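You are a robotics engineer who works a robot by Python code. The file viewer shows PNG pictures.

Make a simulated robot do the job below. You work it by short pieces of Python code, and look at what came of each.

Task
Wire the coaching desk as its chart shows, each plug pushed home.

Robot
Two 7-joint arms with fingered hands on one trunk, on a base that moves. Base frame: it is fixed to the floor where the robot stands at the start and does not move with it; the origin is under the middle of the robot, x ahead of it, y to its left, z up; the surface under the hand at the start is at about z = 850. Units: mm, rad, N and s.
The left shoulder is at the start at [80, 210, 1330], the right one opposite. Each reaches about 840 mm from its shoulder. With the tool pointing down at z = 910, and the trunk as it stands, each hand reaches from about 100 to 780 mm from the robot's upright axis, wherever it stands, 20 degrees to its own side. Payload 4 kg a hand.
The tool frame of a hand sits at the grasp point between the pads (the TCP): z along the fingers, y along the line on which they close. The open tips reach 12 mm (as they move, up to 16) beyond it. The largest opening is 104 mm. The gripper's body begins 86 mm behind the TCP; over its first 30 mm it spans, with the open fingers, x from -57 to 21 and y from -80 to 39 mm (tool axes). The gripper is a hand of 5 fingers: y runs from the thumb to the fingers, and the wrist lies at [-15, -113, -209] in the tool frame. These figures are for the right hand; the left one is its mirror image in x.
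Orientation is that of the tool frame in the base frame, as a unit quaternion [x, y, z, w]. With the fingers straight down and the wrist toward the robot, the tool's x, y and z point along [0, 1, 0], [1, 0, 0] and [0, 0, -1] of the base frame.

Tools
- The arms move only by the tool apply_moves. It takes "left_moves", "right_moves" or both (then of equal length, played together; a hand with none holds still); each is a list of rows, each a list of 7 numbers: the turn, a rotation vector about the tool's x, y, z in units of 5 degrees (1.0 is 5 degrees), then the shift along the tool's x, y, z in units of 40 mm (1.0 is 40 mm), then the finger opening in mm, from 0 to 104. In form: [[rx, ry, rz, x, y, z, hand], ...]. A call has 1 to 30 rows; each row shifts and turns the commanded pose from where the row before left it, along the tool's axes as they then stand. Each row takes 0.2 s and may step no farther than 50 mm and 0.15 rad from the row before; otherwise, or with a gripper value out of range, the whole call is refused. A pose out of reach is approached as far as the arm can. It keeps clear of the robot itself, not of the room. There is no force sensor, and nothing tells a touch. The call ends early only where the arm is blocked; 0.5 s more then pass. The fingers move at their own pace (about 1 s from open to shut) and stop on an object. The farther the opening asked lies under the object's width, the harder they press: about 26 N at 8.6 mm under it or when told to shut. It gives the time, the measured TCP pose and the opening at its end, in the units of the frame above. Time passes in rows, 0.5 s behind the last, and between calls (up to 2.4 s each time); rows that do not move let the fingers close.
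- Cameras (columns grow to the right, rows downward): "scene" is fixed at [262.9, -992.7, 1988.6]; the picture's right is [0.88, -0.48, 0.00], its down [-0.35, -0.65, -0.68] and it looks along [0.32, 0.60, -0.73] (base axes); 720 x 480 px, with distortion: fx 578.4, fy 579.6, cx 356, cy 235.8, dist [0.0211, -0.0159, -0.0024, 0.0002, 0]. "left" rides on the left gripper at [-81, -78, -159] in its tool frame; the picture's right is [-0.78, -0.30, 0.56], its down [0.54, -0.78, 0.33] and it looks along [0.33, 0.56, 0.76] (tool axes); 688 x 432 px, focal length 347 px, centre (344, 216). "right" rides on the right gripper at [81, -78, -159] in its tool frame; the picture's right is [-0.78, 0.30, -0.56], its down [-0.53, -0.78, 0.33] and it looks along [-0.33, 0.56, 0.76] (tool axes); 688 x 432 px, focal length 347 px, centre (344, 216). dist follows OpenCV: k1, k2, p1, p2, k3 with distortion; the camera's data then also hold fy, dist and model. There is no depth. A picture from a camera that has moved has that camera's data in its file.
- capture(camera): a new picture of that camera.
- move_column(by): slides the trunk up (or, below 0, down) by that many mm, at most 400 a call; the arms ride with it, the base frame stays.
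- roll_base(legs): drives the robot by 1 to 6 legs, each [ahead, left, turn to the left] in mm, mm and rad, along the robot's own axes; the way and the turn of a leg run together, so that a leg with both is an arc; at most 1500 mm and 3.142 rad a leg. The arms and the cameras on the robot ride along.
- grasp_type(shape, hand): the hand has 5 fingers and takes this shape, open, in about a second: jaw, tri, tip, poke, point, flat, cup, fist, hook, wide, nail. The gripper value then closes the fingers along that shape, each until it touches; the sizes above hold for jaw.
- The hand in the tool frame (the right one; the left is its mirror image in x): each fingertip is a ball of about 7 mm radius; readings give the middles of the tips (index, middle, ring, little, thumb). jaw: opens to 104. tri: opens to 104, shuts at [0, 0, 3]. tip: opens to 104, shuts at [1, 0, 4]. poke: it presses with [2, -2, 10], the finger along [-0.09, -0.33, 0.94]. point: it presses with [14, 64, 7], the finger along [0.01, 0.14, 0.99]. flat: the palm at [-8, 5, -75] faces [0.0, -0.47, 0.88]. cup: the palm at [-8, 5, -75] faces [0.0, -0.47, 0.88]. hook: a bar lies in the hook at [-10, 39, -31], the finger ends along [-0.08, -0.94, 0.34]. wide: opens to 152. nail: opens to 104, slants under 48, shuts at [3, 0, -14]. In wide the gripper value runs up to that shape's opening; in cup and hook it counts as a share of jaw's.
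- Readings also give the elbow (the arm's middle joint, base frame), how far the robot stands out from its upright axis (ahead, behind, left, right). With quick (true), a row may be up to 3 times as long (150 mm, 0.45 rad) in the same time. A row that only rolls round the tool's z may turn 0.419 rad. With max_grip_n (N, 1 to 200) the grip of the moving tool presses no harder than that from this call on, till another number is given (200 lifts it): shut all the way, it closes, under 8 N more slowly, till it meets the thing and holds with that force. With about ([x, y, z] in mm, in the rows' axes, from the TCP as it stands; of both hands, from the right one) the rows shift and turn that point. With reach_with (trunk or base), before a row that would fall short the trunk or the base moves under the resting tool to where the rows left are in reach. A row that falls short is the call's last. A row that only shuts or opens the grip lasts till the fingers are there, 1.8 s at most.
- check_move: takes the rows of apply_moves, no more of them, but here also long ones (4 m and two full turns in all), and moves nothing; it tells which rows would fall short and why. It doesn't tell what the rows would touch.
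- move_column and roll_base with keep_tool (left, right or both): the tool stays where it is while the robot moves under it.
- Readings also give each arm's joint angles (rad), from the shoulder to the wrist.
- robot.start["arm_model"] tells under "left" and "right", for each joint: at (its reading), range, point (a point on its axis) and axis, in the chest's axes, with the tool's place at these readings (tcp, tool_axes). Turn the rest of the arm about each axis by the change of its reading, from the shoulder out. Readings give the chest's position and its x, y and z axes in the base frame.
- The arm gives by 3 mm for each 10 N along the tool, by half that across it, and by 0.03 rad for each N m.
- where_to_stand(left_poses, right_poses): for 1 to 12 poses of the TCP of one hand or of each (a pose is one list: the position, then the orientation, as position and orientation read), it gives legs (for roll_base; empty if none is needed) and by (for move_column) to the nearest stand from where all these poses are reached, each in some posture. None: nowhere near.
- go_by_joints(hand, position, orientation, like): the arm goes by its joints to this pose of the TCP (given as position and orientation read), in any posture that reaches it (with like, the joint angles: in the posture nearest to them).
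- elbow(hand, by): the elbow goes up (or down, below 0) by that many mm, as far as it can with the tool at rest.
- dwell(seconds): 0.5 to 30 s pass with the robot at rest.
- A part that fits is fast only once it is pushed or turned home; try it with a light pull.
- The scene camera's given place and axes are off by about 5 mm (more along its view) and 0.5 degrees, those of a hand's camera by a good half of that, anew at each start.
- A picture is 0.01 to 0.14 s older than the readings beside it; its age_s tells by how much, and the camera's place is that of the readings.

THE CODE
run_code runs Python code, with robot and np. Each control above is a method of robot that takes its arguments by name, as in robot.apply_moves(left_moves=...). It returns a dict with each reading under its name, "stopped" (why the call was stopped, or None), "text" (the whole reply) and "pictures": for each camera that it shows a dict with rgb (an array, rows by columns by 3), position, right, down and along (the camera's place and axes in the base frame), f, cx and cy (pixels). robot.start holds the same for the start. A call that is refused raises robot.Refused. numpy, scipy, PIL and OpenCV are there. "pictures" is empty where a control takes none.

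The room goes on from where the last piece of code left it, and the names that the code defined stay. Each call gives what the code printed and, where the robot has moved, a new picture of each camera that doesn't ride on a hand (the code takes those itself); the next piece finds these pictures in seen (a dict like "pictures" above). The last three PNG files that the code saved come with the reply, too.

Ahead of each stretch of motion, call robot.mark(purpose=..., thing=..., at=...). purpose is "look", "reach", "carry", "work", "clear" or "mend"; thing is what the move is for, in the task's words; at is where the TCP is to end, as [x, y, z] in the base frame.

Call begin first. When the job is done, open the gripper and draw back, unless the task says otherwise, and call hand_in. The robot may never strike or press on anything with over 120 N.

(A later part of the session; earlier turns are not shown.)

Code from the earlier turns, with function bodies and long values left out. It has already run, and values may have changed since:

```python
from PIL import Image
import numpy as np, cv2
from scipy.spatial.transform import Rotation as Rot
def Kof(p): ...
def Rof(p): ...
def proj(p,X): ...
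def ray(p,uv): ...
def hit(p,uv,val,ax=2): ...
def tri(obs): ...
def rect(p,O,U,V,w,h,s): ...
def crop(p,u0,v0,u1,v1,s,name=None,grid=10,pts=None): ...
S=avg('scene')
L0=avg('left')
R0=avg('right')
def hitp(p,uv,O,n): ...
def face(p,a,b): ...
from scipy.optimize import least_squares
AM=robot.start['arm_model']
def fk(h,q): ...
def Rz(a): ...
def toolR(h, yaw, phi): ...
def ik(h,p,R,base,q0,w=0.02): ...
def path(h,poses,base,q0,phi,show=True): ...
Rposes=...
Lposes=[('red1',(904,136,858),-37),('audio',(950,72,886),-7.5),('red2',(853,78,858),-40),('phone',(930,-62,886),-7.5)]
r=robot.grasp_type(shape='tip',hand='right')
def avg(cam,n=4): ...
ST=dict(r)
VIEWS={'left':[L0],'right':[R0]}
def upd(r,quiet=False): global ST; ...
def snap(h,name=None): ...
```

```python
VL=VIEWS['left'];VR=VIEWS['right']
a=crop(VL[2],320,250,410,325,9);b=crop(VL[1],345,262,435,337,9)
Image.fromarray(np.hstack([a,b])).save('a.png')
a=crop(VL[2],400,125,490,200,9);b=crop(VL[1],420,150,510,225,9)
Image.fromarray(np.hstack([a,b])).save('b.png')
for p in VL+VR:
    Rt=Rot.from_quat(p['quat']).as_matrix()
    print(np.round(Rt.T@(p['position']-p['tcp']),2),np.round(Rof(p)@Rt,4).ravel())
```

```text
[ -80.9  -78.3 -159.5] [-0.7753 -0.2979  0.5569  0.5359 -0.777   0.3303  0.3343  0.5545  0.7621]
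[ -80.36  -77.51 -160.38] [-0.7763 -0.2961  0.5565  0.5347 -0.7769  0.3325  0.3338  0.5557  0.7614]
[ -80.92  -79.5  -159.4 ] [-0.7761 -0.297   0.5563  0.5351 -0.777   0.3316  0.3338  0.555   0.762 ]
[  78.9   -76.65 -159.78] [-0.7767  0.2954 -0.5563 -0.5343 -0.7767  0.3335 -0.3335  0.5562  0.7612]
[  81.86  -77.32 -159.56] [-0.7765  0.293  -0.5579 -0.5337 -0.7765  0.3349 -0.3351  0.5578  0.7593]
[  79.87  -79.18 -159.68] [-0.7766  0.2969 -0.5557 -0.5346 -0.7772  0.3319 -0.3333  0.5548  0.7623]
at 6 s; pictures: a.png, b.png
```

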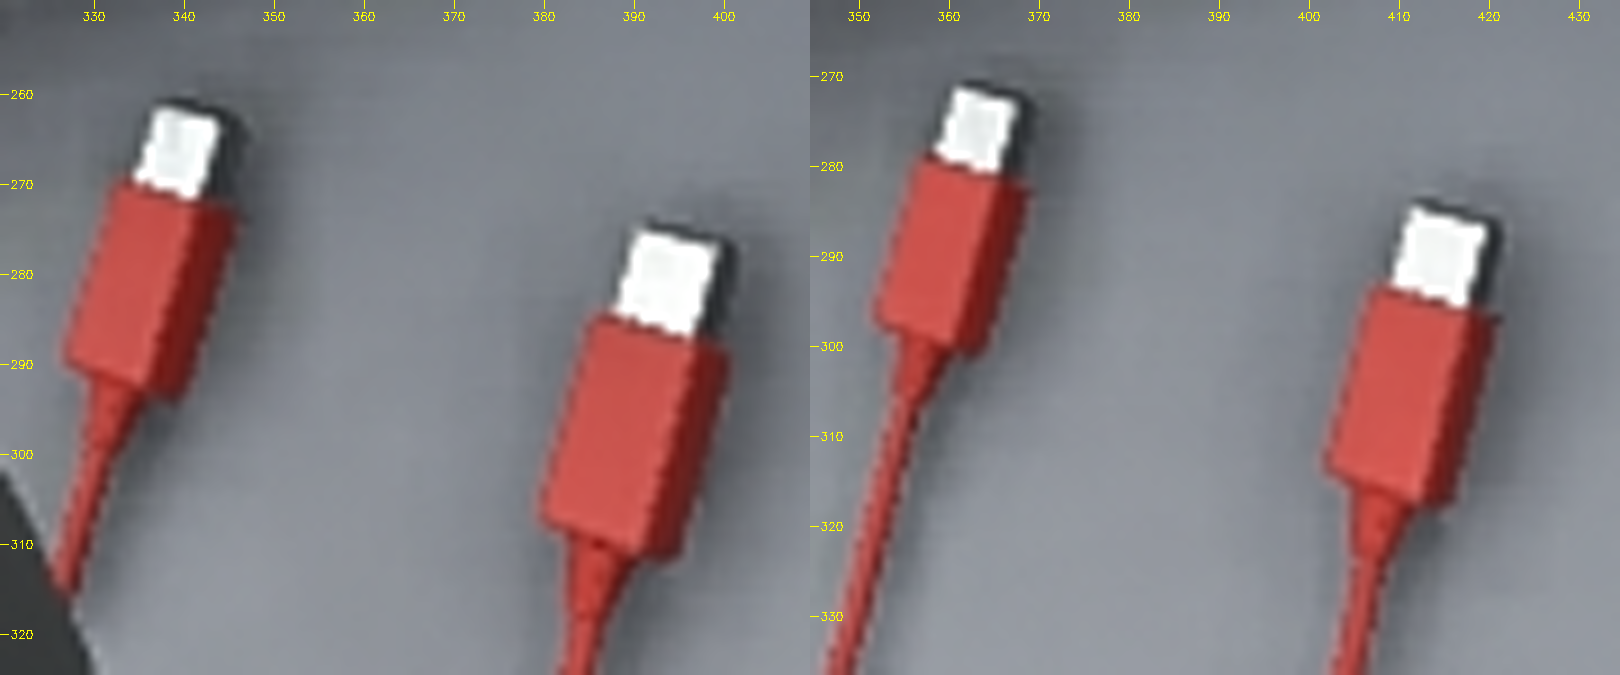

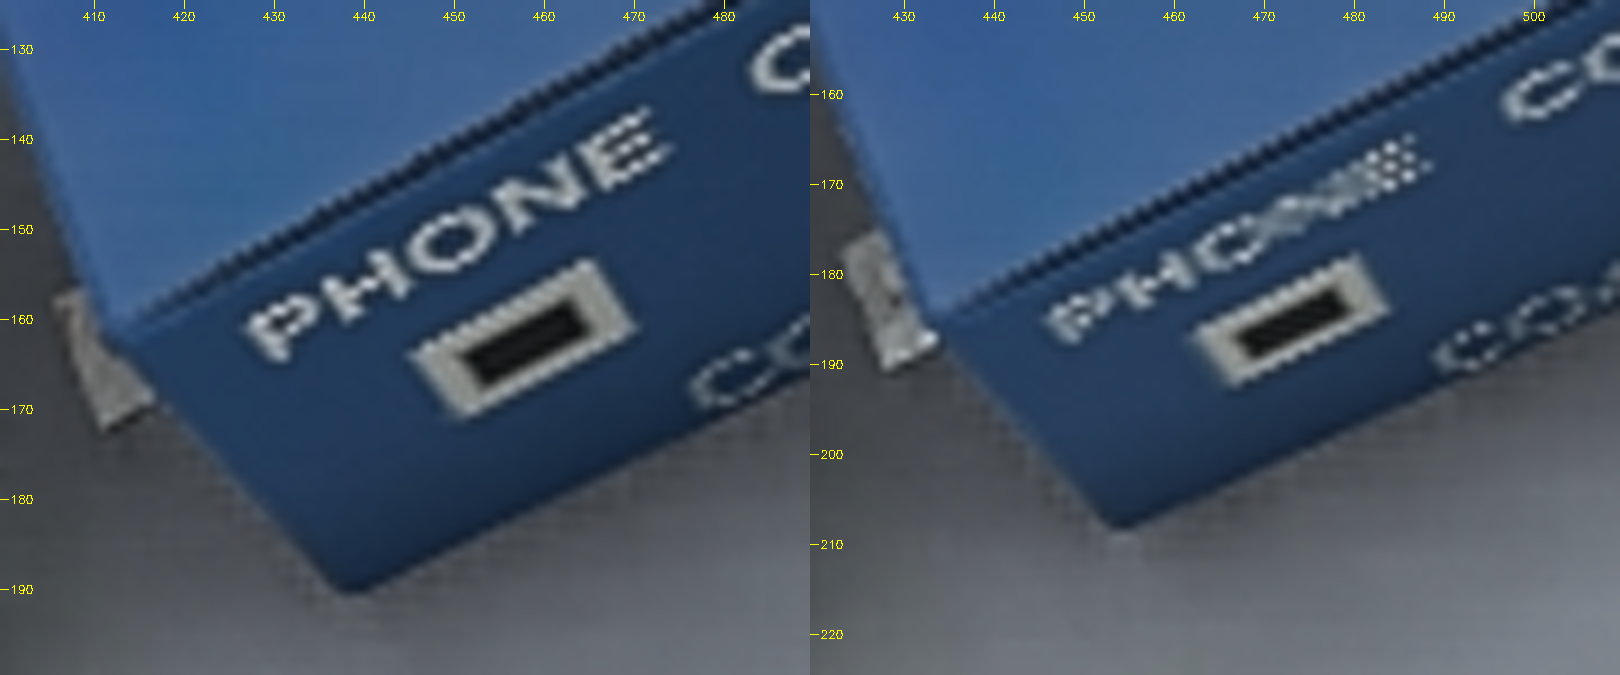

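```python
for V in (VL,VR):
    for p in V: print(p['position'],p['right'],p['down'],p['along'],p['tcp'])
for i in range(2):
    x=robot.capture(camera='left'); print(x['pictures']['left']['position'],x['text'],x['taken'])
print(tri([(VL[2],(457.8,162.3)),(VL[1],(473.3,185.2))]))
print('audio',tri([(VL[0],(378,16)),(VL[1],(376.5,230.5)),(VL[2],(352.7,216))]))
print('corner',tri([(VL[0],(404.5,18.3)),(VL[1],(410.5,227.5)),(VL[2],(391.5,212.7))]))
print('r2',tri([(VL[0],(404,59.7)),(VL[1],(409.2,305)),(VL[2],(388,298))]))
print('r1',tri([(VL[0],(365.3,67.3)),(VL[1],(358.7,289.5)),(VL[2],(334,281.3))]))
print([hit(VL[2],uv,864).round(1) for uv in [(385.3,284.2),(397,287.3),(390.5,311.7),(379.2,307.8)]])
print([hit(VL[2],uv,861.5).round(1) for uv in [(390.5,274.7),(399.7,276.8),(396.7,287),(387.7,284.7)]])
print([hit(VL[2],uv,850).round(1) for uv in [(400.5,288.5),(394.7,312)]])
```

```text
[ 364.1  101.6 1275.4] [-0.2979 -0.7753 -0.5569] [-0.777   0.5359 -0.3303] [ 0.5545  0.3343 -0.7621] [ 442.4  182.5 1115.9]
[ 736.1  -64.1 1275. ] [-0.2933 -0.778  -0.5556] [-0.7808  0.5303 -0.3303] [ 0.5517  0.337  -0.763 ] [ 812.7   16.7 1114.4]
[ 733.   -64.6 1215.8] [-0.2923 -0.7774 -0.557 ] [-0.7812  0.53   -0.3297] [ 0.5515  0.3387 -0.7623] [ 811.7   17.1 1056.4]
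[ 442.2 -213.6 1308.6] [ 0.297  -0.7767  0.5554] [-0.7777 -0.5343 -0.3313] [ 0.5541 -0.3335 -0.7627] [ 518.4 -292.5 1148.6]
[ 814.9 -377.8 1307.6] [ 0.2998 -0.7755  0.5555] [-0.775  -0.5376 -0.3324] [ 0.5565 -0.3309 -0.7622] [ 892.  -459.  1147.6]
[ 814.  -377.9 1248.6] [ 0.3021 -0.7757  0.5541] [-0.7746 -0.5385 -0.3315] [ 0.5557 -0.3291 -0.7635] [ 893.4 -457.1 1088.7]
[ 733.   -64.6 1215.8] taken 
[ 733.   -64.6 1215.8] taken 
(array([958.45326556, -63.88411524, 866.28425256]), [array([ 0.1, -0. ]), array([-0.1,  0. ])])
audio (array([964.45596905,  70.16746505, 888.17375222]), [array([0.4, 0.1]), array([-0.1,  0.9]), array([-0.5, -1.1])])
corner (array([960.90245913,  34.75679287, 851.33096021]), [array([0.1, 0.1]), array([0.4, 0.7]), array([-0.5, -0.8])])
r2 (array([863.61970764,  78.09741075, 859.9009222 ]), [array([-0.2,  0.1]), array([0.8, 1.2]), array([-0.5, -1.4])])
r1 (array([916.37993528, 138.20006447, 859.30792501]), [array([-0.1,  0. ]), array([0.1, 0.9]), array([ 0., -1.])])
[array([876.1,  73.4, 864. ]), array([866.2,  61.9, 864. ]), array([845.7,  79.8, 864. ]), array([855.5,  90.8, 864. ])]
[array([884. ,  64.1, 861.5]), array([876.3,  55. , 861.5]), array([867.7,  63. , 861.5]), array([875.2,  71.9, 861.5])]
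[array([868.3,  63.6, 850. ]), array([847.6,  80.9, 850. ])]
at 6 s; pictures: none, as the robot has not moved
```

```python
from scipy.spatial.transform import Slerp
from scipy.interpolate import PchipInterpolator
CMD={}
def meas(h): return np.array(ST[h+'_position'],float),Rot.from_quat(ST[h+'_orientation']).as_matrix()
def reset_cmd(h,op=None):
    p,R=meas(h); CMD[h]=[p,R,op if op is not None else (CMD[h][2] if h in CMD else 104)]
def plan(h,wps,step=40,rstep=0.13,nmin=1,ease=True):
    p0,R0_,o0=CMD[h]
    ps=[p0]+[np.array(w[0],float) for w in wps]; Rs=[R0_]+[w[1] for w in wps]; os_=[o0]+[w[2] for w in wps]
    c=[0]
    for i in range(len(wps)):
        c.append(c[-1]+max(np.linalg.norm(ps[i+1]-ps[i])/step,Rot.from_matrix(Rs[i].T@Rs[i+1]).magnitude()/rstep,1e-3))
    c=np.array(c); sl=Slerp(c,Rot.from_matrix(Rs)); f=PchipInterpolator(c,np.array(ps)) if len(wps)>1 else (lambda s:ps[0]+(ps[1]-ps[0])*s/c[-1])
    n=max(nmin,int(np.ceil(c[-1]))+(1 if ease and c[-1]>2 else 0))
    while True:
        w=np.ones(n)
        if ease and n>3: w[0]=w[-1]=.5
        s=np.minimum(np.cumsum(w)/w.sum()*c[-1],c[-1])
        rows=[];p,R=p0,R0_
        for si in s:
            pn,Rn=f(si),sl(si).as_matrix()
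            rows.append(list(Rot.from_matrix(R.T@Rn).as_rotvec()/np.radians(5))+list(R.T@(pn-p)/40)+[float(np.interp(si,c,os_))]); p,R=pn,Rn
        a=np.array(rows)
        if np.linalg.norm(a[:,3:6],axis=1).max()*40<49 and np.linalg.norm(a[:,:3],axis=1).max()*np.radians(5)<0.148: break
        n+=1
    return [[float(x) for x in r_] for r_ in rows],[ps[-1],Rs[-1],os_[-1]]
def go(h,wps,check=False,quiet=False,grip=None,**kw):
    rows,end=plan(h,wps,**kw)
    if check:
        print(len(rows),'rows:',robot.check_move(**{h+'_moves':rows[:30]})['text']); return
    ex={} if grip is None else {'max_grip_n':grip}
    for i in range(0,len(rows),30):
        r=robot.apply_moves(**{h+'_moves':rows[i:i+30]},**ex); upd(r,True)
        if r['stopped']: print(r['text']); break
    CMD[h]=end
    p,R=meas(h)
    print(h,'t',r['time_s'],'at',p,'meas-cmd',(p-end[0]).round(1),'rot',Rot.from_matrix(R@end[1].T).as_rotvec().round(4),'open',r[h+'_opening'],'tips',r[h+'_fingertips'][0],r[h+'_fingertips'][4])
    if not quiet: print('  q',np.round(r[h+'_joint angles'],2),'elb',r[h+'_elbow'],'chest',r['chest position'])
    return r
def dvec(yaw): return Rz(yaw)@np.array([1.,0,0])
UP=np.array([0,0,1.])
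reset_cmd('left',104);reset_cmd('right',104)
Rg=toolR('left',-40.7,35); c=np.array([862,77,858.])
pre=c-Rg@np.array([0,0,5.])+45*UP-15*dvec(-40.7)
go('left',[(pre,Rg,40)],check=True)
robot.mark(purpose='reach',thing='red lead plug',at=[float(x) for x in c])
go('left',[(pre,Rg,40)])
_=snap('left','l.png')
```

```text
9 rows: every row is in reach
left fingertips at the last pose, as now bent (base frame): [[887.0, 131.0, 905.0], [820.0, 109.0, 939.0], [804.0, 116.0, 934.0], [793.0, 122.0, 932.0], [809.0, 43.0, 905.0]]
left t 9.2 at [848.4  87.9 906.7] meas-cmd [-0.1 -0.8 -0.4] rot [ 0.0024  0.0009 -0.0024] open 40.5 tips [-0.7, 27.0, 3.7] [-1.4, -28.9, 3.6]
  q [ 0.01 -0.13  0.18  1.96 -0.   -0.97  0.89] elb [390.2, 36.9, 977.4] chest [373.5, -168.2, 1269.1]
left view 3
at 9 s; pictures: scene, l.png
```

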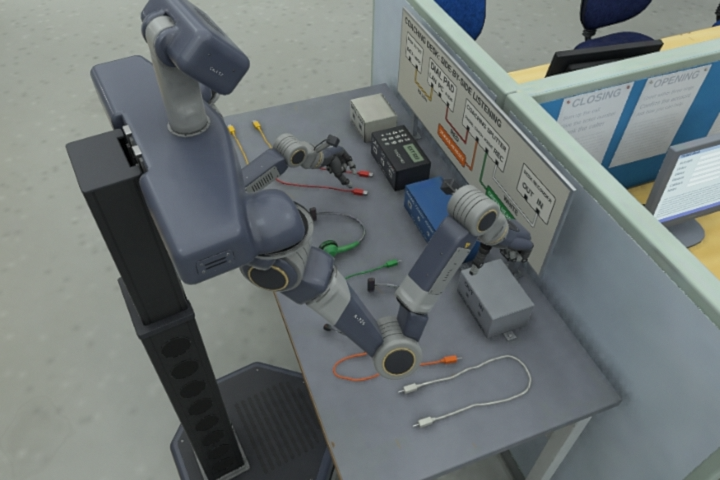

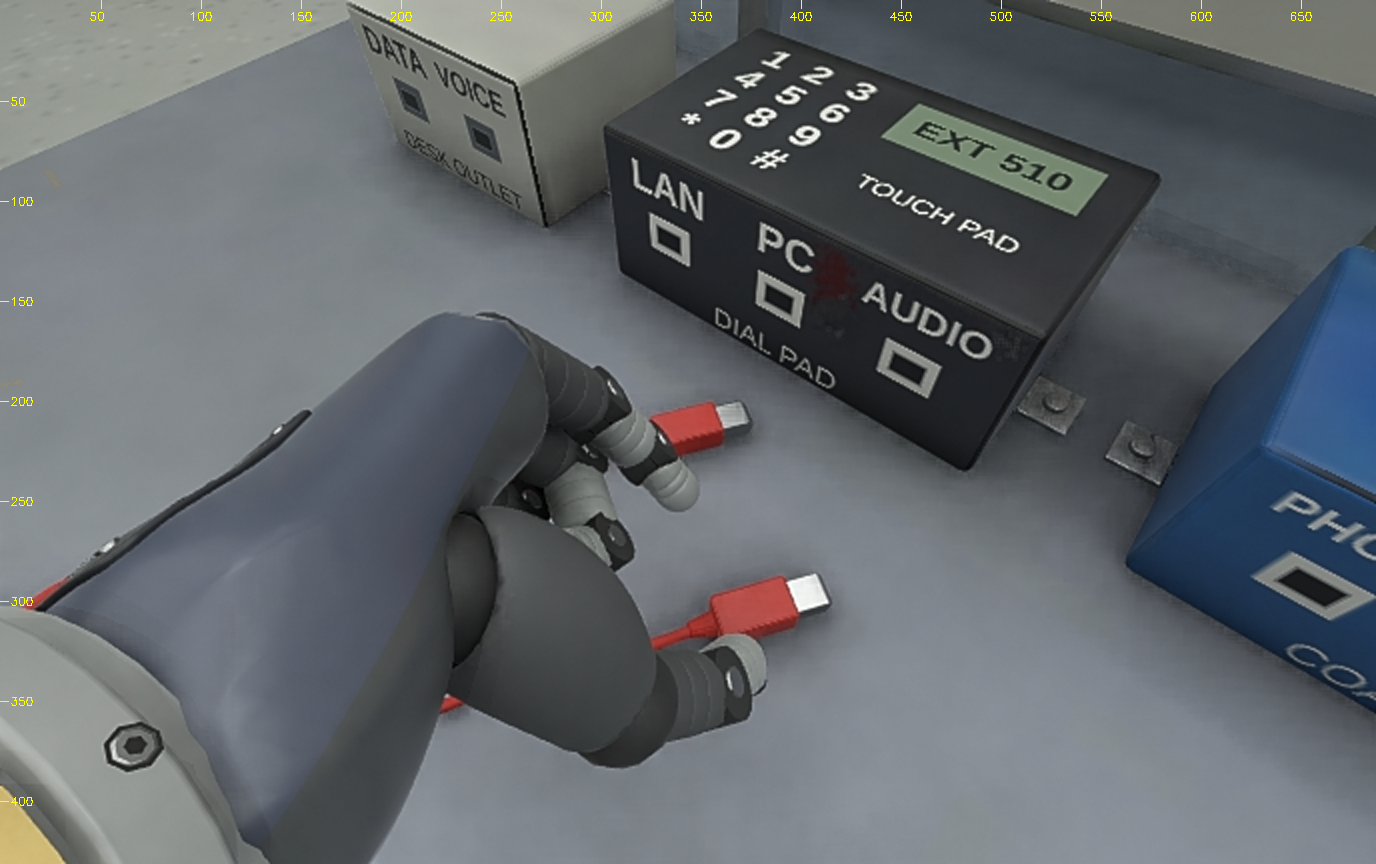

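```python
PSI=-7.5
N=dvec(PSI);T=dvec(PSI-90)   # into the boxes, and to the right along their fronts
def W(n,t,z): return n*N+t*T+z*UP
def D(X): X=np.asarray(X);return np.array([X@N,X@T,X[2]])
for nm,X in [('data',(1009.2,367.4,886)),('voice',(1001.7,309.2,886)),('lan',(983.1,186.2,887)),('audio',(964.5,70.2,888)),('phone',(948.3,-64.5,885)),('rec',(923.5,-237,885)),('recbox',(908.4,-347.5,850))]: print(nm,D(X).round(1))
def facerect(p,n0,t0,t1,z0=840,z1=935,s=3): 
    return rect(p,W(n0,t0,z1),T,-UP,t1-t0,z1-z0,s)
ims=[facerect(p,947.5,-540,40,s=2.5) for p in VL]
Image.fromarray(np.vstack(ims)).save('a.png')
ims=[facerect(p,947.5,-110,470,s=2.5) for p in VL[1:]+VR[:2]]
Image.fromarray(np.vstack(ims)).save('b.png')
crop(VL[3],335,275,425,330,14,'c.png');
```

```text
data [ 952.6 -496.   886. ]
voice [ 952.8 -437.3  886. ]
lan [ 950.4 -312.9  887. ]
audio [ 947.1 -195.5  888. ]
phone [948.6 -59.8 885. ]
rec [946.5 114.4 885. ]
recbox [946. 226. 850.]
at 9 s; pictures: a.png, b.png, c.png
```

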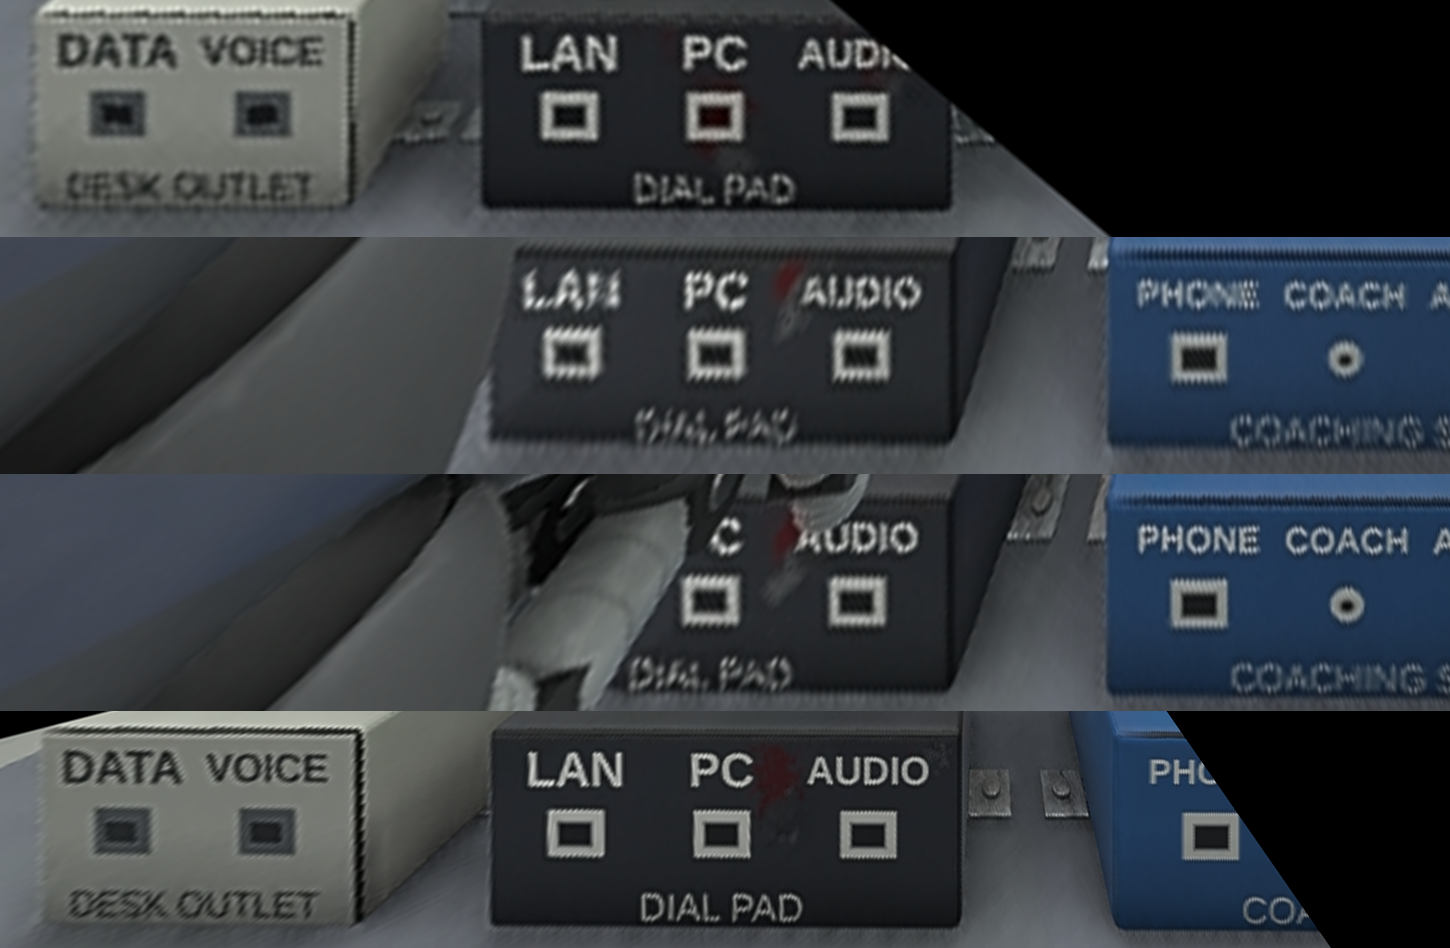

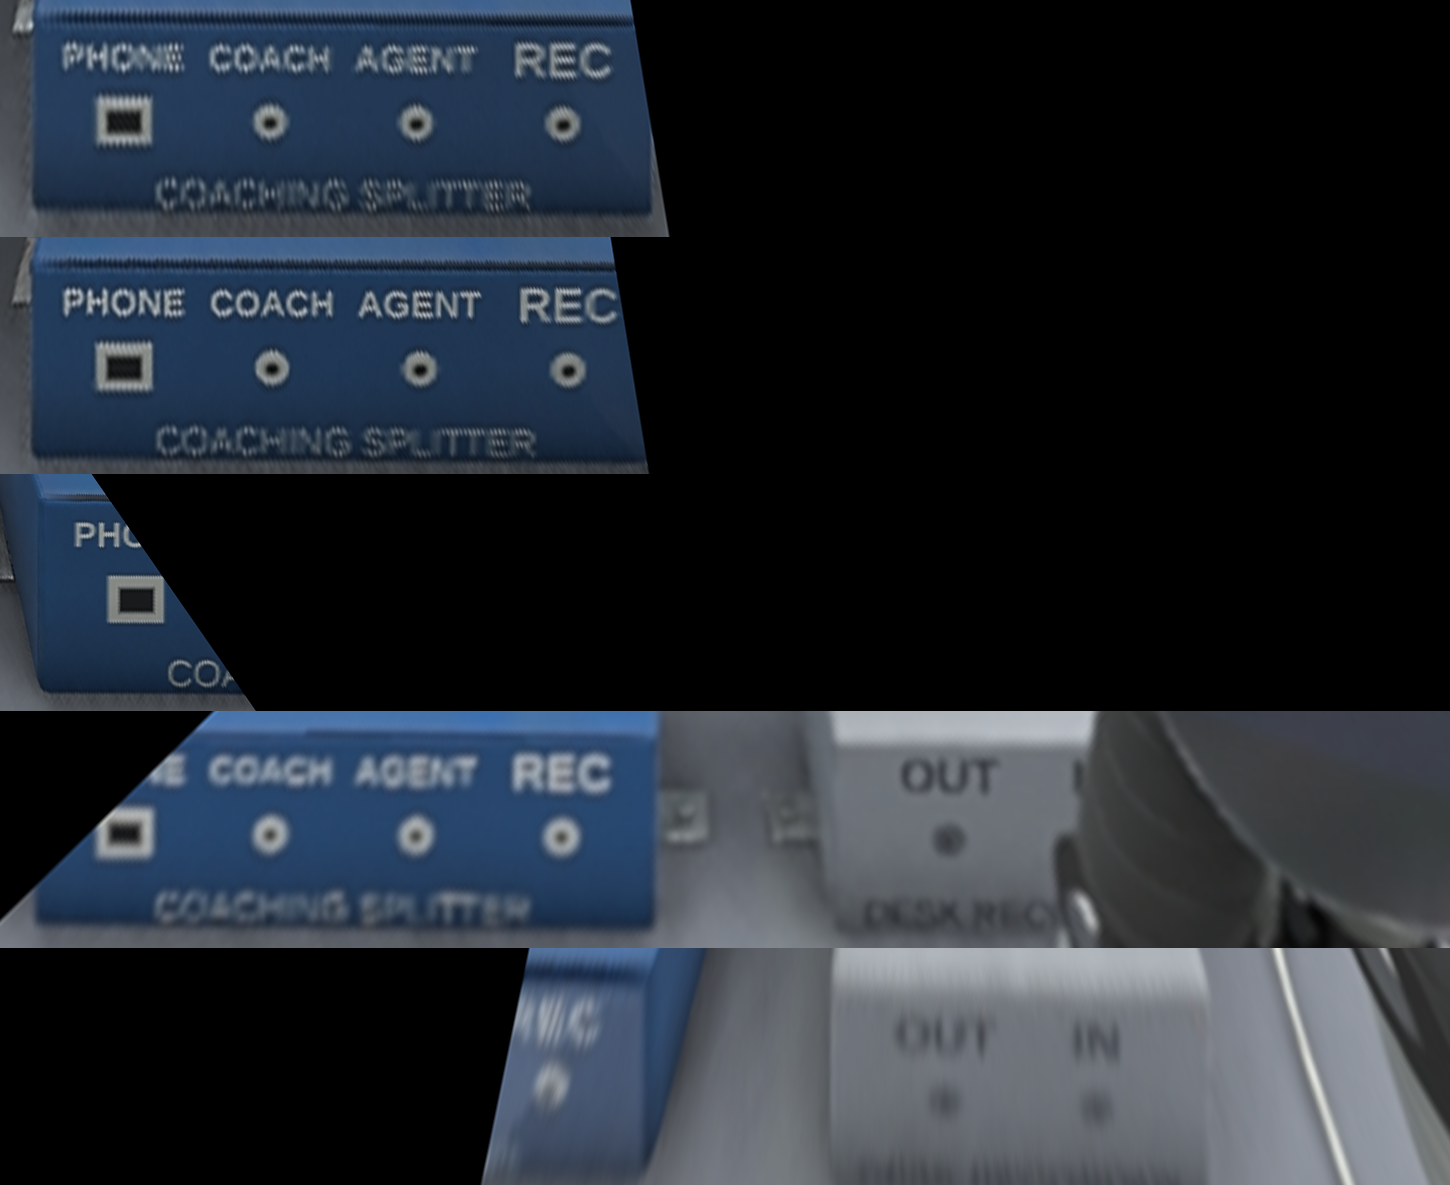

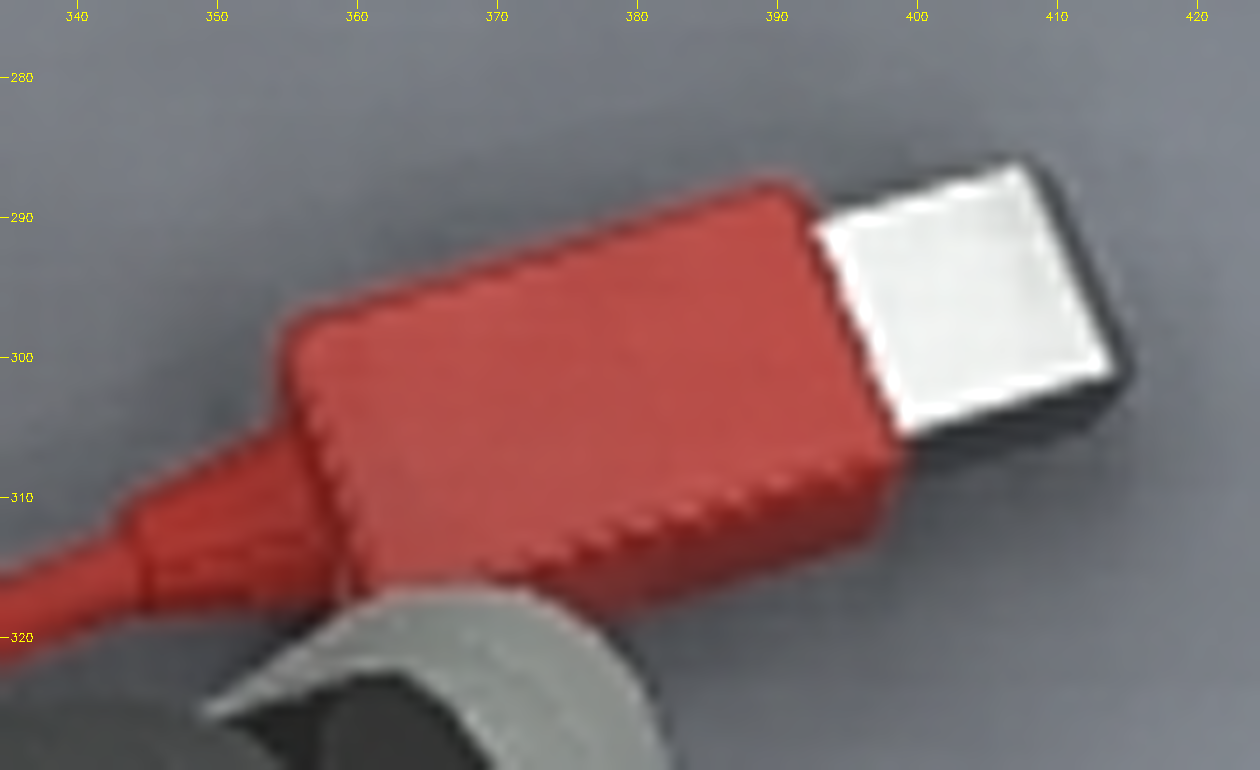

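```python
from scipy.sparse import lil_matrix
SC=4
FE={}   # features
def gray(p):
    if 'g' not in p: p['g']=p['rgb'][...,1].astype(np.float32)
    return p['g']
def rpatch(p,X,U,V,w,h):
    a=(np.arange(2*int(w*SC)+1)-int(w*SC))/SC;b=(np.arange(2*int(h*SC)+1)-int(h*SC))/SC
    uu,vv=np.meshgrid(a,b);m=proj(p,X+uu[...,None]*U+vv[...,None]*V).astype(np.float32)
    ok=(m[...,0]>0)&(m[...,0]<687)&(m[...,1]>0)&(m[...,1]<431)
    return cv2.GaussianBlur(cv2.remap(gray(p),m[...,0],m[...,1],cv2.INTER_CUBIC,borderMode=cv2.BORDER_REPLICATE),(0,0),1.5),ok
def peak(r):
    j,i=np.unravel_index(r.argmax(),r.shape)
    if i in(0,r.shape[1]-1) or j in(0,r.shape[0]-1): return None
    dx=(r[j,i-1]-r[j,i+1])/(2*(r[j,i-1]-2*r[j,i]+r[j,i+1]));dy=(r[j-1,i]-r[j+1,i])/(2*(r[j-1,i]-2*r[j,i]+r[j+1,i]))
    return np.array([i+dx-(r.shape[1]-1)/2,j+dy-(r.shape[0]-1)/2])/SC,r[j,i]
def cam(p): return p.get('fit',p)
def withimg(p):
    q=dict(cam(p));q['rgb']=p['rgb'];q['g']=gray(p);return q
def addf(name,box,X,U,V,w,h,ref,sym=False):
    X=np.array(X,float);q=withimg(ref)
    if sym:
        for it in range(3):
            big,_=rpatch(q,X,U,V,w+8,h+8);t,_=rpatch(q,X,U,V,w,h)
            s,_=peak(cv2.matchTemplate(big,t[::-1,::-1].copy(),cv2.TM_CCOEFF_NORMED));X=X+(s[0]*U+s[1]*V)/2
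    t,ok=rpatch(q,X,U,V,w,h)
    if sym: t=(t+t[::-1]+t[:,::-1]+t[::-1,::-1])/4
    FE[name]=dict(box=box,X=X,U=U,V=V,w=w,h=h,t=t,sock=sym)
def track(p,m=6,thr=.8):
    q=withimg(p);o={}
    for k,f in FE.items():
        nrm=np.cross(f['V'],f['U']);v=q['position']-f['X'];d=np.linalg.norm(v)
        if nrm@v/d<.12: continue
        mm=m*(1+d/800)
        big,ok=rpatch(q,f['X'],f['U'],f['V'],f['w']+int(mm),f['h']+int(mm))
        if ok.mean()<.6: continue
        pk=peak(cv2.matchTemplate(big,f['t'],cv2.TM_CCOEFF_NORMED))
        if pk is None or pk[1]<thr: continue
        X=f['X']+pk[0][0]*f['U']+pk[0][1]*f['V']
        if rpatch(q,X,f['U'],f['V'],f['w'],f['h'])[1].mean()<.999: continue
        o[k]=(proj(q,X),float(pk[1]))
    p['obs']=o;return o
n0=947.5
def ff(name,box,t,z,w,h,ref,sym=False): addf(name,box,W(n0,t,z),T,-UP,w,h,ref,sym)
L3=VL[3]
def px(x,y,row,t0): return t0+x/2.5,935-(y-row*237)/2.5
for nm,x,y in [('data',122,831),('voice',267,831)]: ff(nm,'out',*px(x,y,3,-540),14,12,L3,True)
for nm,x,y in [('lan',576,833),('pc',722,834),('audio',868,835)]: ff(nm,'dial',*px(x,y,3,-540),14,12,L3,True)
ff('phone','split',*px(124,366,1,-110),14,12,VL[2],True)
for nm,x,y in [('coach',272,368),('agent',420,369),('rec',568,370)]: ff(nm,'split',*px(x,y,1,-110),10,10,VL[2],True)
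ff('out','recd',*px(948,840,3,-110),10,10,VR[0],True)
for nm,box,x,y,w in [('tDATA','out',122,768,25),('tVOICE','out',267,768,25),('tDESK','out',118,904,20),('tOUTLET','out',245,905,28),('tLAN','dial',575,770,21),('tAUDIO','dial',868,771,26),('tDIAL','dial',682,908,17),('tPAD','dial',768,908,15)]:
    ff(nm,box,*px(x,y,3,-540),w,8,L3)
for nm,x,y,w in [('tPH',100,303,16),('tONE',150,303,16),('tCOACH',272,304,25),('tAGENT',420,305,25),('tREC',565,305,19),('tCO',200,441,18),('tING',310,441,18),('tSPL',405,441,18),('tTER',495,441,18)]:
    ff(nm,'split',*px(x,y,1,-110),w,7,VL[2])
ff('tOUT','recd',*px(950,777,3,-110),22,9,VR[0])
for nm,uv,w,h in [('ext',(497,79),32,13),('touch',(470,107),30,7),('k123',(405,42),24,14),('k0',(367,66),24,14)]:
    addf(nm,'dialtop',hit(L3,uv,926),T,-N,w,h,L3)
for nm,uv in [('scr1',(526,203)),('scr2',(571,226))]: addf(nm,'tab',hit(L3,uv,853),T,-N,11,11,L3)
NC=D([1078.7,-62,958])[0]
for nm,ref,uv,w,h in [('cDV',VL[1],(135,137),35,22),('cLAN',VL[1],(200,88),30,25),('cYEL',VL[1],(212,140),45,18),('cAUD',VL[1],(255,37),25,25),('cOR',VL[1],(325,93),40,20),('cHS',VL[1],(380,58),40,20),('cRED',VL[1],(338,55),28,15),
                      ('cGR',VR[1],(150,55),40,18),('cET',VR[1],(215,112),30,18),('cWH',VR[1],(202,64),35,14),('cIN',VR[1],(311,86),22,28),('cOUT',VR[1],(268,38),25,25)]:
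    addf(nm,'chart',hitp(ref,uv,NC*N,N),T,-UP,w,h,ref)
for p in VL+VR: print({k:round(v[1],2) for k,v in track(p,8).items()})
```

```text
{'data': 0.98, 'voice': 0.98, 'lan': 0.98, 'pc': 0.97, 'audio': 0.98, 'tDATA': 0.93, 'tVOICE': 0.89, 'tDESK': 0.81, 'tOUTLET': 0.87, 'tLAN': 0.95, 'tDIAL': 0.83, 'tPAD': 0.84, 'k123': 0.86, 'k0': 0.86}
{'lan': 0.94, 'pc': 0.94, 'audio': 0.94, 'phone': 0.97, 'coach': 0.98, 'agent': 0.98, 'rec': 0.98, 'tLAN': 0.82, 'tAUDIO': 0.87, 'tPH': 0.91, 'tONE': 0.86, 'tCOACH': 0.92, 'tAGENT': 0.91, 'tREC': 0.97, 'tCO': 0.9, 'tING': 0.91, 'tSPL': 0.89, 'tTER': 0.92, 'touch': 0.86, 'k0': 0.84, 'cDV': 1.0, 'cLAN': 1.0, 'cYEL': 1.0, 'cAUD': 1.0, 'cOR': 1.0, 'cHS': 1.0, 'cRED': 1.0}
{'pc': 0.96, 'audio': 0.96, 'phone': 0.99, 'coach': 0.99, 'agent': 0.98, 'rec': 0.99, 'tAUDIO': 0.87, 'tPH': 1.0, 'tONE': 1.0, 'tCOACH': 1.0, 'tAGENT': 1.0, 'tREC': 1.0, 'tCO': 1.0, 'tING': 1.0, 'tSPL': 1.0, 'tTER': 1.0, 'ext': 0.88, 'cDV': 0.99, 'cLAN': 0.99, 'cYEL': 0.97, 'cOR': 0.98}
{'data': 0.99, 'voice': 0.99, 'lan': 0.99, 'pc': 0.99, 'audio': 0.99, 'tDATA': 1.0, 'tVOICE': 1.0, 'tDESK': 1.0, 'tOUTLET': 1.0, 'tLAN': 1.0, 'tAUDIO': 1.0, 'tDIAL': 1.0, 'tPAD': 1.0, 'ext': 1.0, 'touch': 1.0, 'k123': 1.0, 'k0': 1.0, 'scr1': 0.99, 'scr2': 0.99}
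{'coach': 0.92, 'agent': 0.92, 'rec': 0.92, 'out': 0.99, 'tCOACH': 0.82, 'tCO': 0.82, 'tING': 0.82, 'tOUT': 1.0}
{'out': 0.96, 'tOUT': 0.9, 'cGR': 1.0, 'cET': 1.0, 'cWH': 1.0, 'cIN': 1.0}
{'tOUT': 0.91, 'cET': 0.97}
at 9 s; pictures: none, as the robot has not moved
```

```python
BOXES=['out','dial','split','recd','chart']
SOCK=['data','voice','lan','pc','audio','phone','coach','agent','rec','out','in']
MOUNT={'left':np.zeros(6),'right':np.zeros(6)}
PL={b:np.array([948. if b!='chart' else NC,0.]) for b in BOXES}
def rv(v): return cv2.Rodrigues(np.asarray(v,float))[0]
def campose(p,mt,dv):
    R=Rof(p).T   # camera->world
    pos=np.array(p['position'])+R@mt[:3]; R=R@rv(mt[3:]*1e-3)
    piv=np.array(p['position'])+R@np.array([0,35,190.])
    Rd=rv(dv[3:]*1e-3)
    return piv+Rd@(pos-piv)+dv[:3],Rd@R
def setfit(p,h):
    pos,R=campose(p,MOUNT[h],p.get('dv',np.zeros(6)))
    p['fit']=dict(position=pos,right=R[:,0],down=R[:,1],along=R[:,2],f=p['f'],cx=p['cx'],cy=p['cy'])
SIG=np.array([.8,.8,.4,1.8,1.8,1.8])
def BA(show=True):
    views=[(h,p) for h in('left','right') for p in VIEWS[h] if len(p.get('obs',{}))>0]
    names=list(FE);ni={k:i for i,k in enumerate(names)}
    x0=np.r_[MOUNT['left'],MOUNT['right'],np.concatenate([PL[b] for b in BOXES]),np.concatenate([FE[k]['X'] for k in names]),np.concatenate([p.get('dv',np.zeros(6)) for h,p in views])]
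    oF=12+2*len(BOXES);oV=oF+3*len(names)
    pre=[(np.array([ni[k] for k in p['obs']]),np.array([v[0] for v in p['obs'].values()])) for h,p in views]
    def res(x,sp=None):
        out=[];Xs=x[oF:oV].reshape(-1,3)
        def add(r,cols):
            r=np.atleast_1d(r)
            if sp is not None: sp.append((len(r),cols))
            out.append(r)
        for j,(h,p) in enumerate(views):
            o=0 if h=='left' else 6;dv=x[oV+6*j:oV+6*j+6]
            pos,R=campose(p,x[o:o+6],dv);idx,uv=pre[j]
            c=(Xs[idx]-pos)@R;e=(c[:,:2]/c[:,2:]*p['f']+[p['cx'],p['cy']]-uv)
            p['res']=e
            if sp is None: out.append(e.ravel()/.15)
            else:
                for i,ee in zip(idx,e): add(ee/.15,list(range(o,o+6))+list(range(oV+6*j,oV+6*j+6))+list(range(oF+3*i,oF+3*i+3)))
            add(dv/SIG,list(range(oV+6*j,oV+6*j+6)))
        add(x[:12]/np.array([2,2,2,4,4,4]*2),list(range(12)))
        for k,i in ni.items():
            f=FE[k];cols=list(range(oF+3*i,oF+3*i+3));d=D(Xs[i])
            if f['box'] in BOXES:
                b=12+2*BOXES.index(f['box']);t0={'out':-467,'dial':-254,'split':27,'recd':300,'chart':0}[f['box']]
                add((d[0]-x[b]-x[b+1]*1e-3*(d[1]-t0))/(.25 if f['box']!='chart' else 1),cols+[b,b+1])
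            elif f['box']=='dialtop': add((Xs[i][2]-Xs[ni['ext']][2])/.2,cols+[oF+3*ni['ext']+2])
            add((Xs[i]-x0[oF+3*i:oF+3*i+3])/30,cols)
            if f['sock'] and k!='audio': add((Xs[i][2]-Xs[ni['audio']][2])/.3,cols+[oF+3*ni['audio']+2])
        for b in range(len(BOXES)):
            if b!=1: add((x[13+2*b]-x[15])/8,[13+2*b,15])
        return np.concatenate(out)
    sp=[];r0=res(x0,sp);Sp=lil_matrix((len(r0),len(x0)),dtype=int);i=0
    for n_,cols in sp:
        for c_ in cols: Sp[i:i+n_,c_]=1
        i+=n_
    from scipy.optimize._numdiff import approx_derivative,group_columns
    Sp=Sp.tocsc();grp=group_columns(Sp);x=x0.copy()
    for it in range(8):
        r=res(x);J=approx_derivative(res,x,method='2-point',abs_step=1e-4,sparsity=(Sp,grp)).toarray()
        w=1/np.sqrt(1+(r/3)**2) if it>1 else np.ones(len(r))
        H=(J*w[:,None]).T@(J*w[:,None]);x=x-np.linalg.solve(H+1e-6*np.eye(len(x)),(J*w[:,None]).T@(r*w))
    r=res(x);sd=np.sqrt(np.diag(np.linalg.inv(H+1e-6*np.eye(len(x)))))
    MOUNT['left'],MOUNT['right']=x[:6],x[6:12]
    for b,k in enumerate(BOXES): PL[k]=x[12+2*b:14+2*b]
    for k,i in ni.items(): FE[k]['X']=x[oF+3*i:oF+3*i+3].copy()
    for j,(h,p) in enumerate(views): p['dv']=x[oV+6*j:oV+6*j+6];p['sd']=sd[oV+6*j:oV+6*j+6]
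    for h in VIEWS:
        for p in VIEWS[h]: setfit(p,h)
    if show:
        print('mount',x[:12].round(2),'sd',sd[:12].round(1));print({k:v.round(2) for k,v in PL.items()})
        print({k:D(FE[k]['X']).round(2).tolist() for k in SOCK if k in FE})
        for h,p in views[-40:]:
            if show==True or any(p is q for q in VIEWS[h][-show:]): print(h,[i for i,q in enumerate(VIEWS[h]) if q is p],len(p['obs']),'rms %.2f'%np.sqrt((p['res']**2).mean()),p['dv'].round(1),p['sd'].round(1))
import time;t=time.time()
BA(False)
for p in VL+VR: track(p,4,.75)
BA();print(time.time()-t)
```

```text
mount [ 0.13 -2.12  0.2   0.28  1.96  0.84 -0.14  0.23 -0.31  1.32  3.48 -1.42] sd [0.9 1.  1.5 1.8 1.6 2.  1.3 1.4 1.4 2.5 2.3 2.1]
{'out': array([948.42,  -6.37]), 'dial': array([947.29,  -5.57]), 'split': array([945.78,  -5.32]), 'recd': array([944.  ,  -5.54]), 'chart': array([1091.52,   -3.58])}
{'data': [948.58, -489.67, 889.46], 'voice': [948.19, -431.82, 889.53], 'lan': [947.6, -309.13, 889.49], 'pc': [947.26, -251.17, 889.52], 'audio': [946.94, -193.2, 889.5], 'phone': [946.21, -58.47, 889.47], 'coach': [945.88, -0.44, 889.5], 'agent': [945.58, 57.54, 889.49], 'rec': [945.27, 115.5, 889.51], 'out': [944.13, 268.95, 889.48]}
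left [0] 14 rms 0.02 [ 0.  -0.2 -0.  -0.8  0.1 -0.2] [0.7 0.7 0.4 1.3 1.3 1.4]
left [1] 27 rms 0.02 [-1.3 -0.2  0.1  1.   0.7  0. ] [0.6 0.5 0.3 1.2 1.3 1.1]
left [2] 23 rms 0.03 [ 1.   0.1 -0.  -0.2 -0.2 -0.1] [0.6 0.5 0.3 1.2 1.3 1.2]
left [3] 19 rms 0.02 [ 0.2  0.3 -0.1 -0.  -0.2  0.3] [0.7 0.7 0.4 1.3 1.5 1.4]
right [0] 11 rms 0.03 [ 0.2  0.1  0.1 -0.5 -0.9  0.2] [0.7 0.7 0.4 1.6 1.6 1.6]
right [1] 6 rms 0.02 [-0.5 -0.  -0.  -0.1  0.7  0.4] [0.6 0.6 0.4 1.6 1.7 1.4]
right [2] 3 rms 0.03 [ 0.3 -0.  -0.  -0.  -0.3 -0.4] [0.6 0.6 0.3 1.6 1.7 1.4]
5.601595878601074
at 9 s; pictures: none, as the robot has not moved
```

```python
from scipy.ndimage import map_coordinates
def fimg(p):
    if 'f32' not in p: p['f32']=p['rgb'].astype(np.float32)
    return p['f32']
def boxedges(x0,x1,w,h,r,cl,creases,skip=()):
    # plug frame: x to the tip (0 = front of the body), y left, z up; cl = camera in plug frame
    lo=np.array([x0,-w/2,-h/2])+r;hi=np.array([x1,w/2,h/2])-r;E=[]
    for a in range(3):
        b,c=[(1,2),(0,2),(0,1)][a]
        for sb in(0,1):
            for sc in(0,1):
                A=lo.copy();A[b]=(lo,hi)[sb][b];A[c]=(lo,hi)[sc][c];B=A.copy();B[a]=hi[a]
                E.append((a,b,c,sb,sc,A,B))
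    return E
def plugedges(kind,d,cl):
    E=[]
    def box(tag,x0,x1,w,h,r,crease):
        for a,b,c,sb,sc,A,B in boxedges(x0,x1,w,h,r,cl,crease):
            vb=(cl[b]-A[b])*(2*sb-1)>0;vc=(cl[c]-A[c])*(2*sc-1)>0
            key=(tag,a,sb,sc)
            o=np.zeros(3);o[b]=2*sb-1;o[c]=2*sc-1
            n=np.cross(B-A,cl-A);n/=np.linalg.norm(n);n*=np.sign(n@o)
            st='sil' if vb!=vc else('cre' if vb else 'hid')
            E.append((key,st,A+r*n,B+r*n))
    box('b',-d['L'],0,d['W'],d['H'],d['r'],False)
    if kind=='rj': box('n',0,d['nl'],d['nw'],d['nh'],0,True)
    else:
        A=np.array([1.,0,0]);B=np.array([d['nl']-2.5,0,0]);n=np.cross(B-A,cl-A);n/=np.linalg.norm(n)
        for s in(-1,1): E.append((('p',0,s,0),'sil',A+s*n*d['pr'],B+s*n*d['pr']))
    return E
def poseR(v): return Rot.from_euler('ZYX',v[3:6],degrees=True).as_matrix()  # yaw, pitch(+ = tip down), roll
def use_edge(kind,key,st):
    if key[0]=='b':
        if key[1]==2: return False
        if key[1]==1 and key[2]==1 and kind=='rj': return key[3]==1   # top front edge
        return st=='sil' and not(key[1]==1 and key[3]==0)
    if key[0]=='n':
        if key[1]==0: return key[3]==1 or st=='sil'
        if key[1]==1: return key[2]==1 and key[3]==1
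        return False
    return True
def edgeobs(p,kind,d,v,rng=2.5,xmin=-99,mask=None):
    R=poseR(v);c=cam(p);cl=R.T@(c['position']-v[:3]);O=[];im=fimg(p)
    for key,st,A,B in plugedges(kind,d,cl):
        if not use_edge(kind,key,st): continue
        a,b=proj(c,v[:3]+R@A),proj(c,v[:3]+R@B);Ln=np.linalg.norm(b-a)
        if Ln<4: continue
        t=(b-a)/Ln;n=np.array([-t[1],t[0]])
        for s in np.linspace(1.7/Ln,1-1.7/Ln,max(2,int(Ln/2))):
            Xl=A+(B-A)*s
            if Xl[0]<xmin: continue
            if key[0]=='b' and key[1]==1 and abs(Xl[1])<(4.8 if key[2]==0 else (0 if kind=='rj' else 3)): continue
            if key[0]=='n' and key[3]==0 and Xl[0]<3: continue
            q=a+(b-a)*s
            if mask is not None and mask(q): continue
            k=np.arange(-rng-1,rng+1.01,.125);pts=q+k[:,None]*n
            pr=np.stack([np.mean([map_coordinates(im[...,ch],[(pts+e*t)[:,1],(pts+e*t)[:,0]],order=1) for e in(-1,0,1)],0) for ch in range(3)],1)
            if key[0]=='b' and d.get('chroma',True): pr=pr-pr.mean(1,keepdims=True)
            g=np.linalg.norm(pr[16:]-pr[:-16],axis=1);kk=k[8:-8]
            g2=g*np.exp(-.5*(kk/(rng*1.2))**2);i=g2.argmax()
            while 0<i<len(g)-1 and (g[i+1]>g[i] or g[i-1]>g[i]): i+=1 if g[i+1]>g[i] else -1
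            if g[i]<12 or i in(0,len(g)-1): continue
            sl=slice(max(0,i-6),i+7);ww=np.clip(g[sl]-.7*g[i],0,None)
            O.append((key,s,q+n*(ww@kk[sl]/ww.sum())))
    return O
def edgeres(p,kind,d,v,O):
    R=poseR(v);c=cam(p);cl=R.T@(c['position']-v[:3]);E=plugedges(kind,d,cl)
    uv=proj(c,v[:3]+np.array([[e[2],e[3]] for e in E])@R.T);E={e[0]:u for e,u in zip(E,uv)};r=[]
    for key,s,q in O:
        a,b=E[key];t=(b-a)/np.linalg.norm(b-a);r.append((q-a)@np.array([-t[1],t[0]]))
    return np.array(r)
def drawplug(p,kind,d,v,O=None,s=10,half=(42,32)):
    R=poseR(v);c=cam(p);cl=R.T@(c['position']-v[:3]);m=proj(c,v[:3]+R@np.array([-6,0,0])).round().astype(int)
    u0=int(np.clip(m[0]-half[0],0,688-2*half[0]));v0=int(np.clip(m[1]-half[1],0,432-2*half[1]))
    im=crop(p,u0,v0,u0+2*half[0],v0+2*half[1],s)
    f=lambda q:(int((q[0]-u0+.5)*s),int((q[1]-v0+.5)*s))
    for key,st,A,B in plugedges(kind,d,cl):
        if st!='hid': cv2.line(im,f(proj(c,v[:3]+R@A)),f(proj(c,v[:3]+R@B)),(0,255,255),1)
    tip=f(proj(c,v[:3]+R@np.array([d['nl'],0,0])));cv2.drawMarker(im,tip,(255,0,255),cv2.MARKER_CROSS,7,1)
    for key,ss,q in O or []: cv2.circle(im,f(q),2,(0,0,255),-1)
    return im
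def fitplug(ps,kind,d,v,sig,dims=(),rngs=(3,2,1.5,1.2),name=None,xmin=-99,masks=None,v0=None):
    v=np.array(v,float);v0=v.copy() if v0 is None else np.array(v0,float);d=dict(d);d0=dict(d);sig=np.array(sig,float)
    for rng in rngs:
        Os=[edgeobs(p,kind,d,v,rng,xmin,masks[i] if masks else None) for i,p in enumerate(ps)]
        def f(x):
            dd=dict(d);dd.update(zip(dims,x[6:]))
            return np.concatenate([edgeres(p,kind,dd,x[:6],O)/.25 for p,O in zip(ps,Os)]+[(x[:6]-v0)/sig,(x[6:]-np.array([d0[k] for k in dims]))/2])
        s=least_squares(f,np.r_[v,[d[k] for k in dims]],loss='soft_l1',x_scale=np.r_[np.minimum(sig,1),np.ones(len(dims))]);v=s.x[:6];d.update(zip(dims,s.x[6:]))
    print('pose',v.round(2),{k:round(float(d[k]),2) for k in dims},'n',[len(O) for O in Os],'med',[round(float(np.median(abs(edgeres(p,kind,d,v,O)))),2) for p,O in zip(ps,Os) if O])
    if name:
        ims=[drawplug(p,kind,d,v,O,s=(9 if len(ps)>1 else 14)) for p,O in zip(ps,Os)]
        if len(ims)>2:
            ims+=[ims[0]*0]*(len(ims)%2);ims=[np.vstack([np.hstack(ims[i:i+2]) for i in range(0,len(ims),2)])]
        Image.fromarray(np.hstack(ims)).save(name)
    return v,d
X=tri([(cam(VL[1]),(414.3,290)),(cam(VL[2]),(393.6,280.8)),(cam(VL[3]),(403.3,296))]);print(X)
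RJ=dict(L=27,W=15,H=12,r=1.,nl=11.5,nw=11.7,nh=8)
v=np.r_[X[0]-5.7*dvec(-40.7)-4*UP,-40.7,0,0]
v_r2,RJ=fitplug(VL[:4],'rj',RJ,v,[5,5,5,10,2,2],dims=('L','W','H','nl','nw','nh'),name='a.png',masks=[None,None,None,lambda q:q[1]>314 and q[0]<380])
# table height from the boxes' lower edges
for i,b,t0,t1 in [(0,'dial',-335,-290),(0,'dial',-215,-170),(3,'dial',-335,-290),(3,'dial',-215,-170),(3,'split',-85,-55),(2,'split',-85,-55),(1,'split',-85,-55)]:
    n=PL[b][0]+PL[b][1]*1e-3*((t0+t1)/2-{'dial':-254,'split':27}[b])
    im=rect(withimg(VL[i]),W(n,t0,862),T,-UP,t1-t0,20,8).astype(float).mean((1,2));g=np.gradient(im);print(i,b,862-g.argmax()/8)
```

```text
(array([879.51523847,  62.81589337, 858.70047998]), [array([0.1, 0. ]), array([-0.,  0.]), array([ 0. , -0.1])])
pose [ 8.7475e+02  6.6790e+01  8.5657e+02 -4.1570e+01  3.3000e-01 -4.1000e-01] {'L': 27.1, 'W': 15.94, 'H': 10.02, 'nl': 11.55, 'nw': 11.45, 'nh': 5.76} n [23, 37, 43, 60] med [0.08, 0.09, 0.06, 0.05]
0 dial 852.125
0 dial 852.0
3 dial 852.75
3 dial 852.75
3 split 852.5
2 split 853.25
1 split 853.375
at 9 s; pictures: a.png
```

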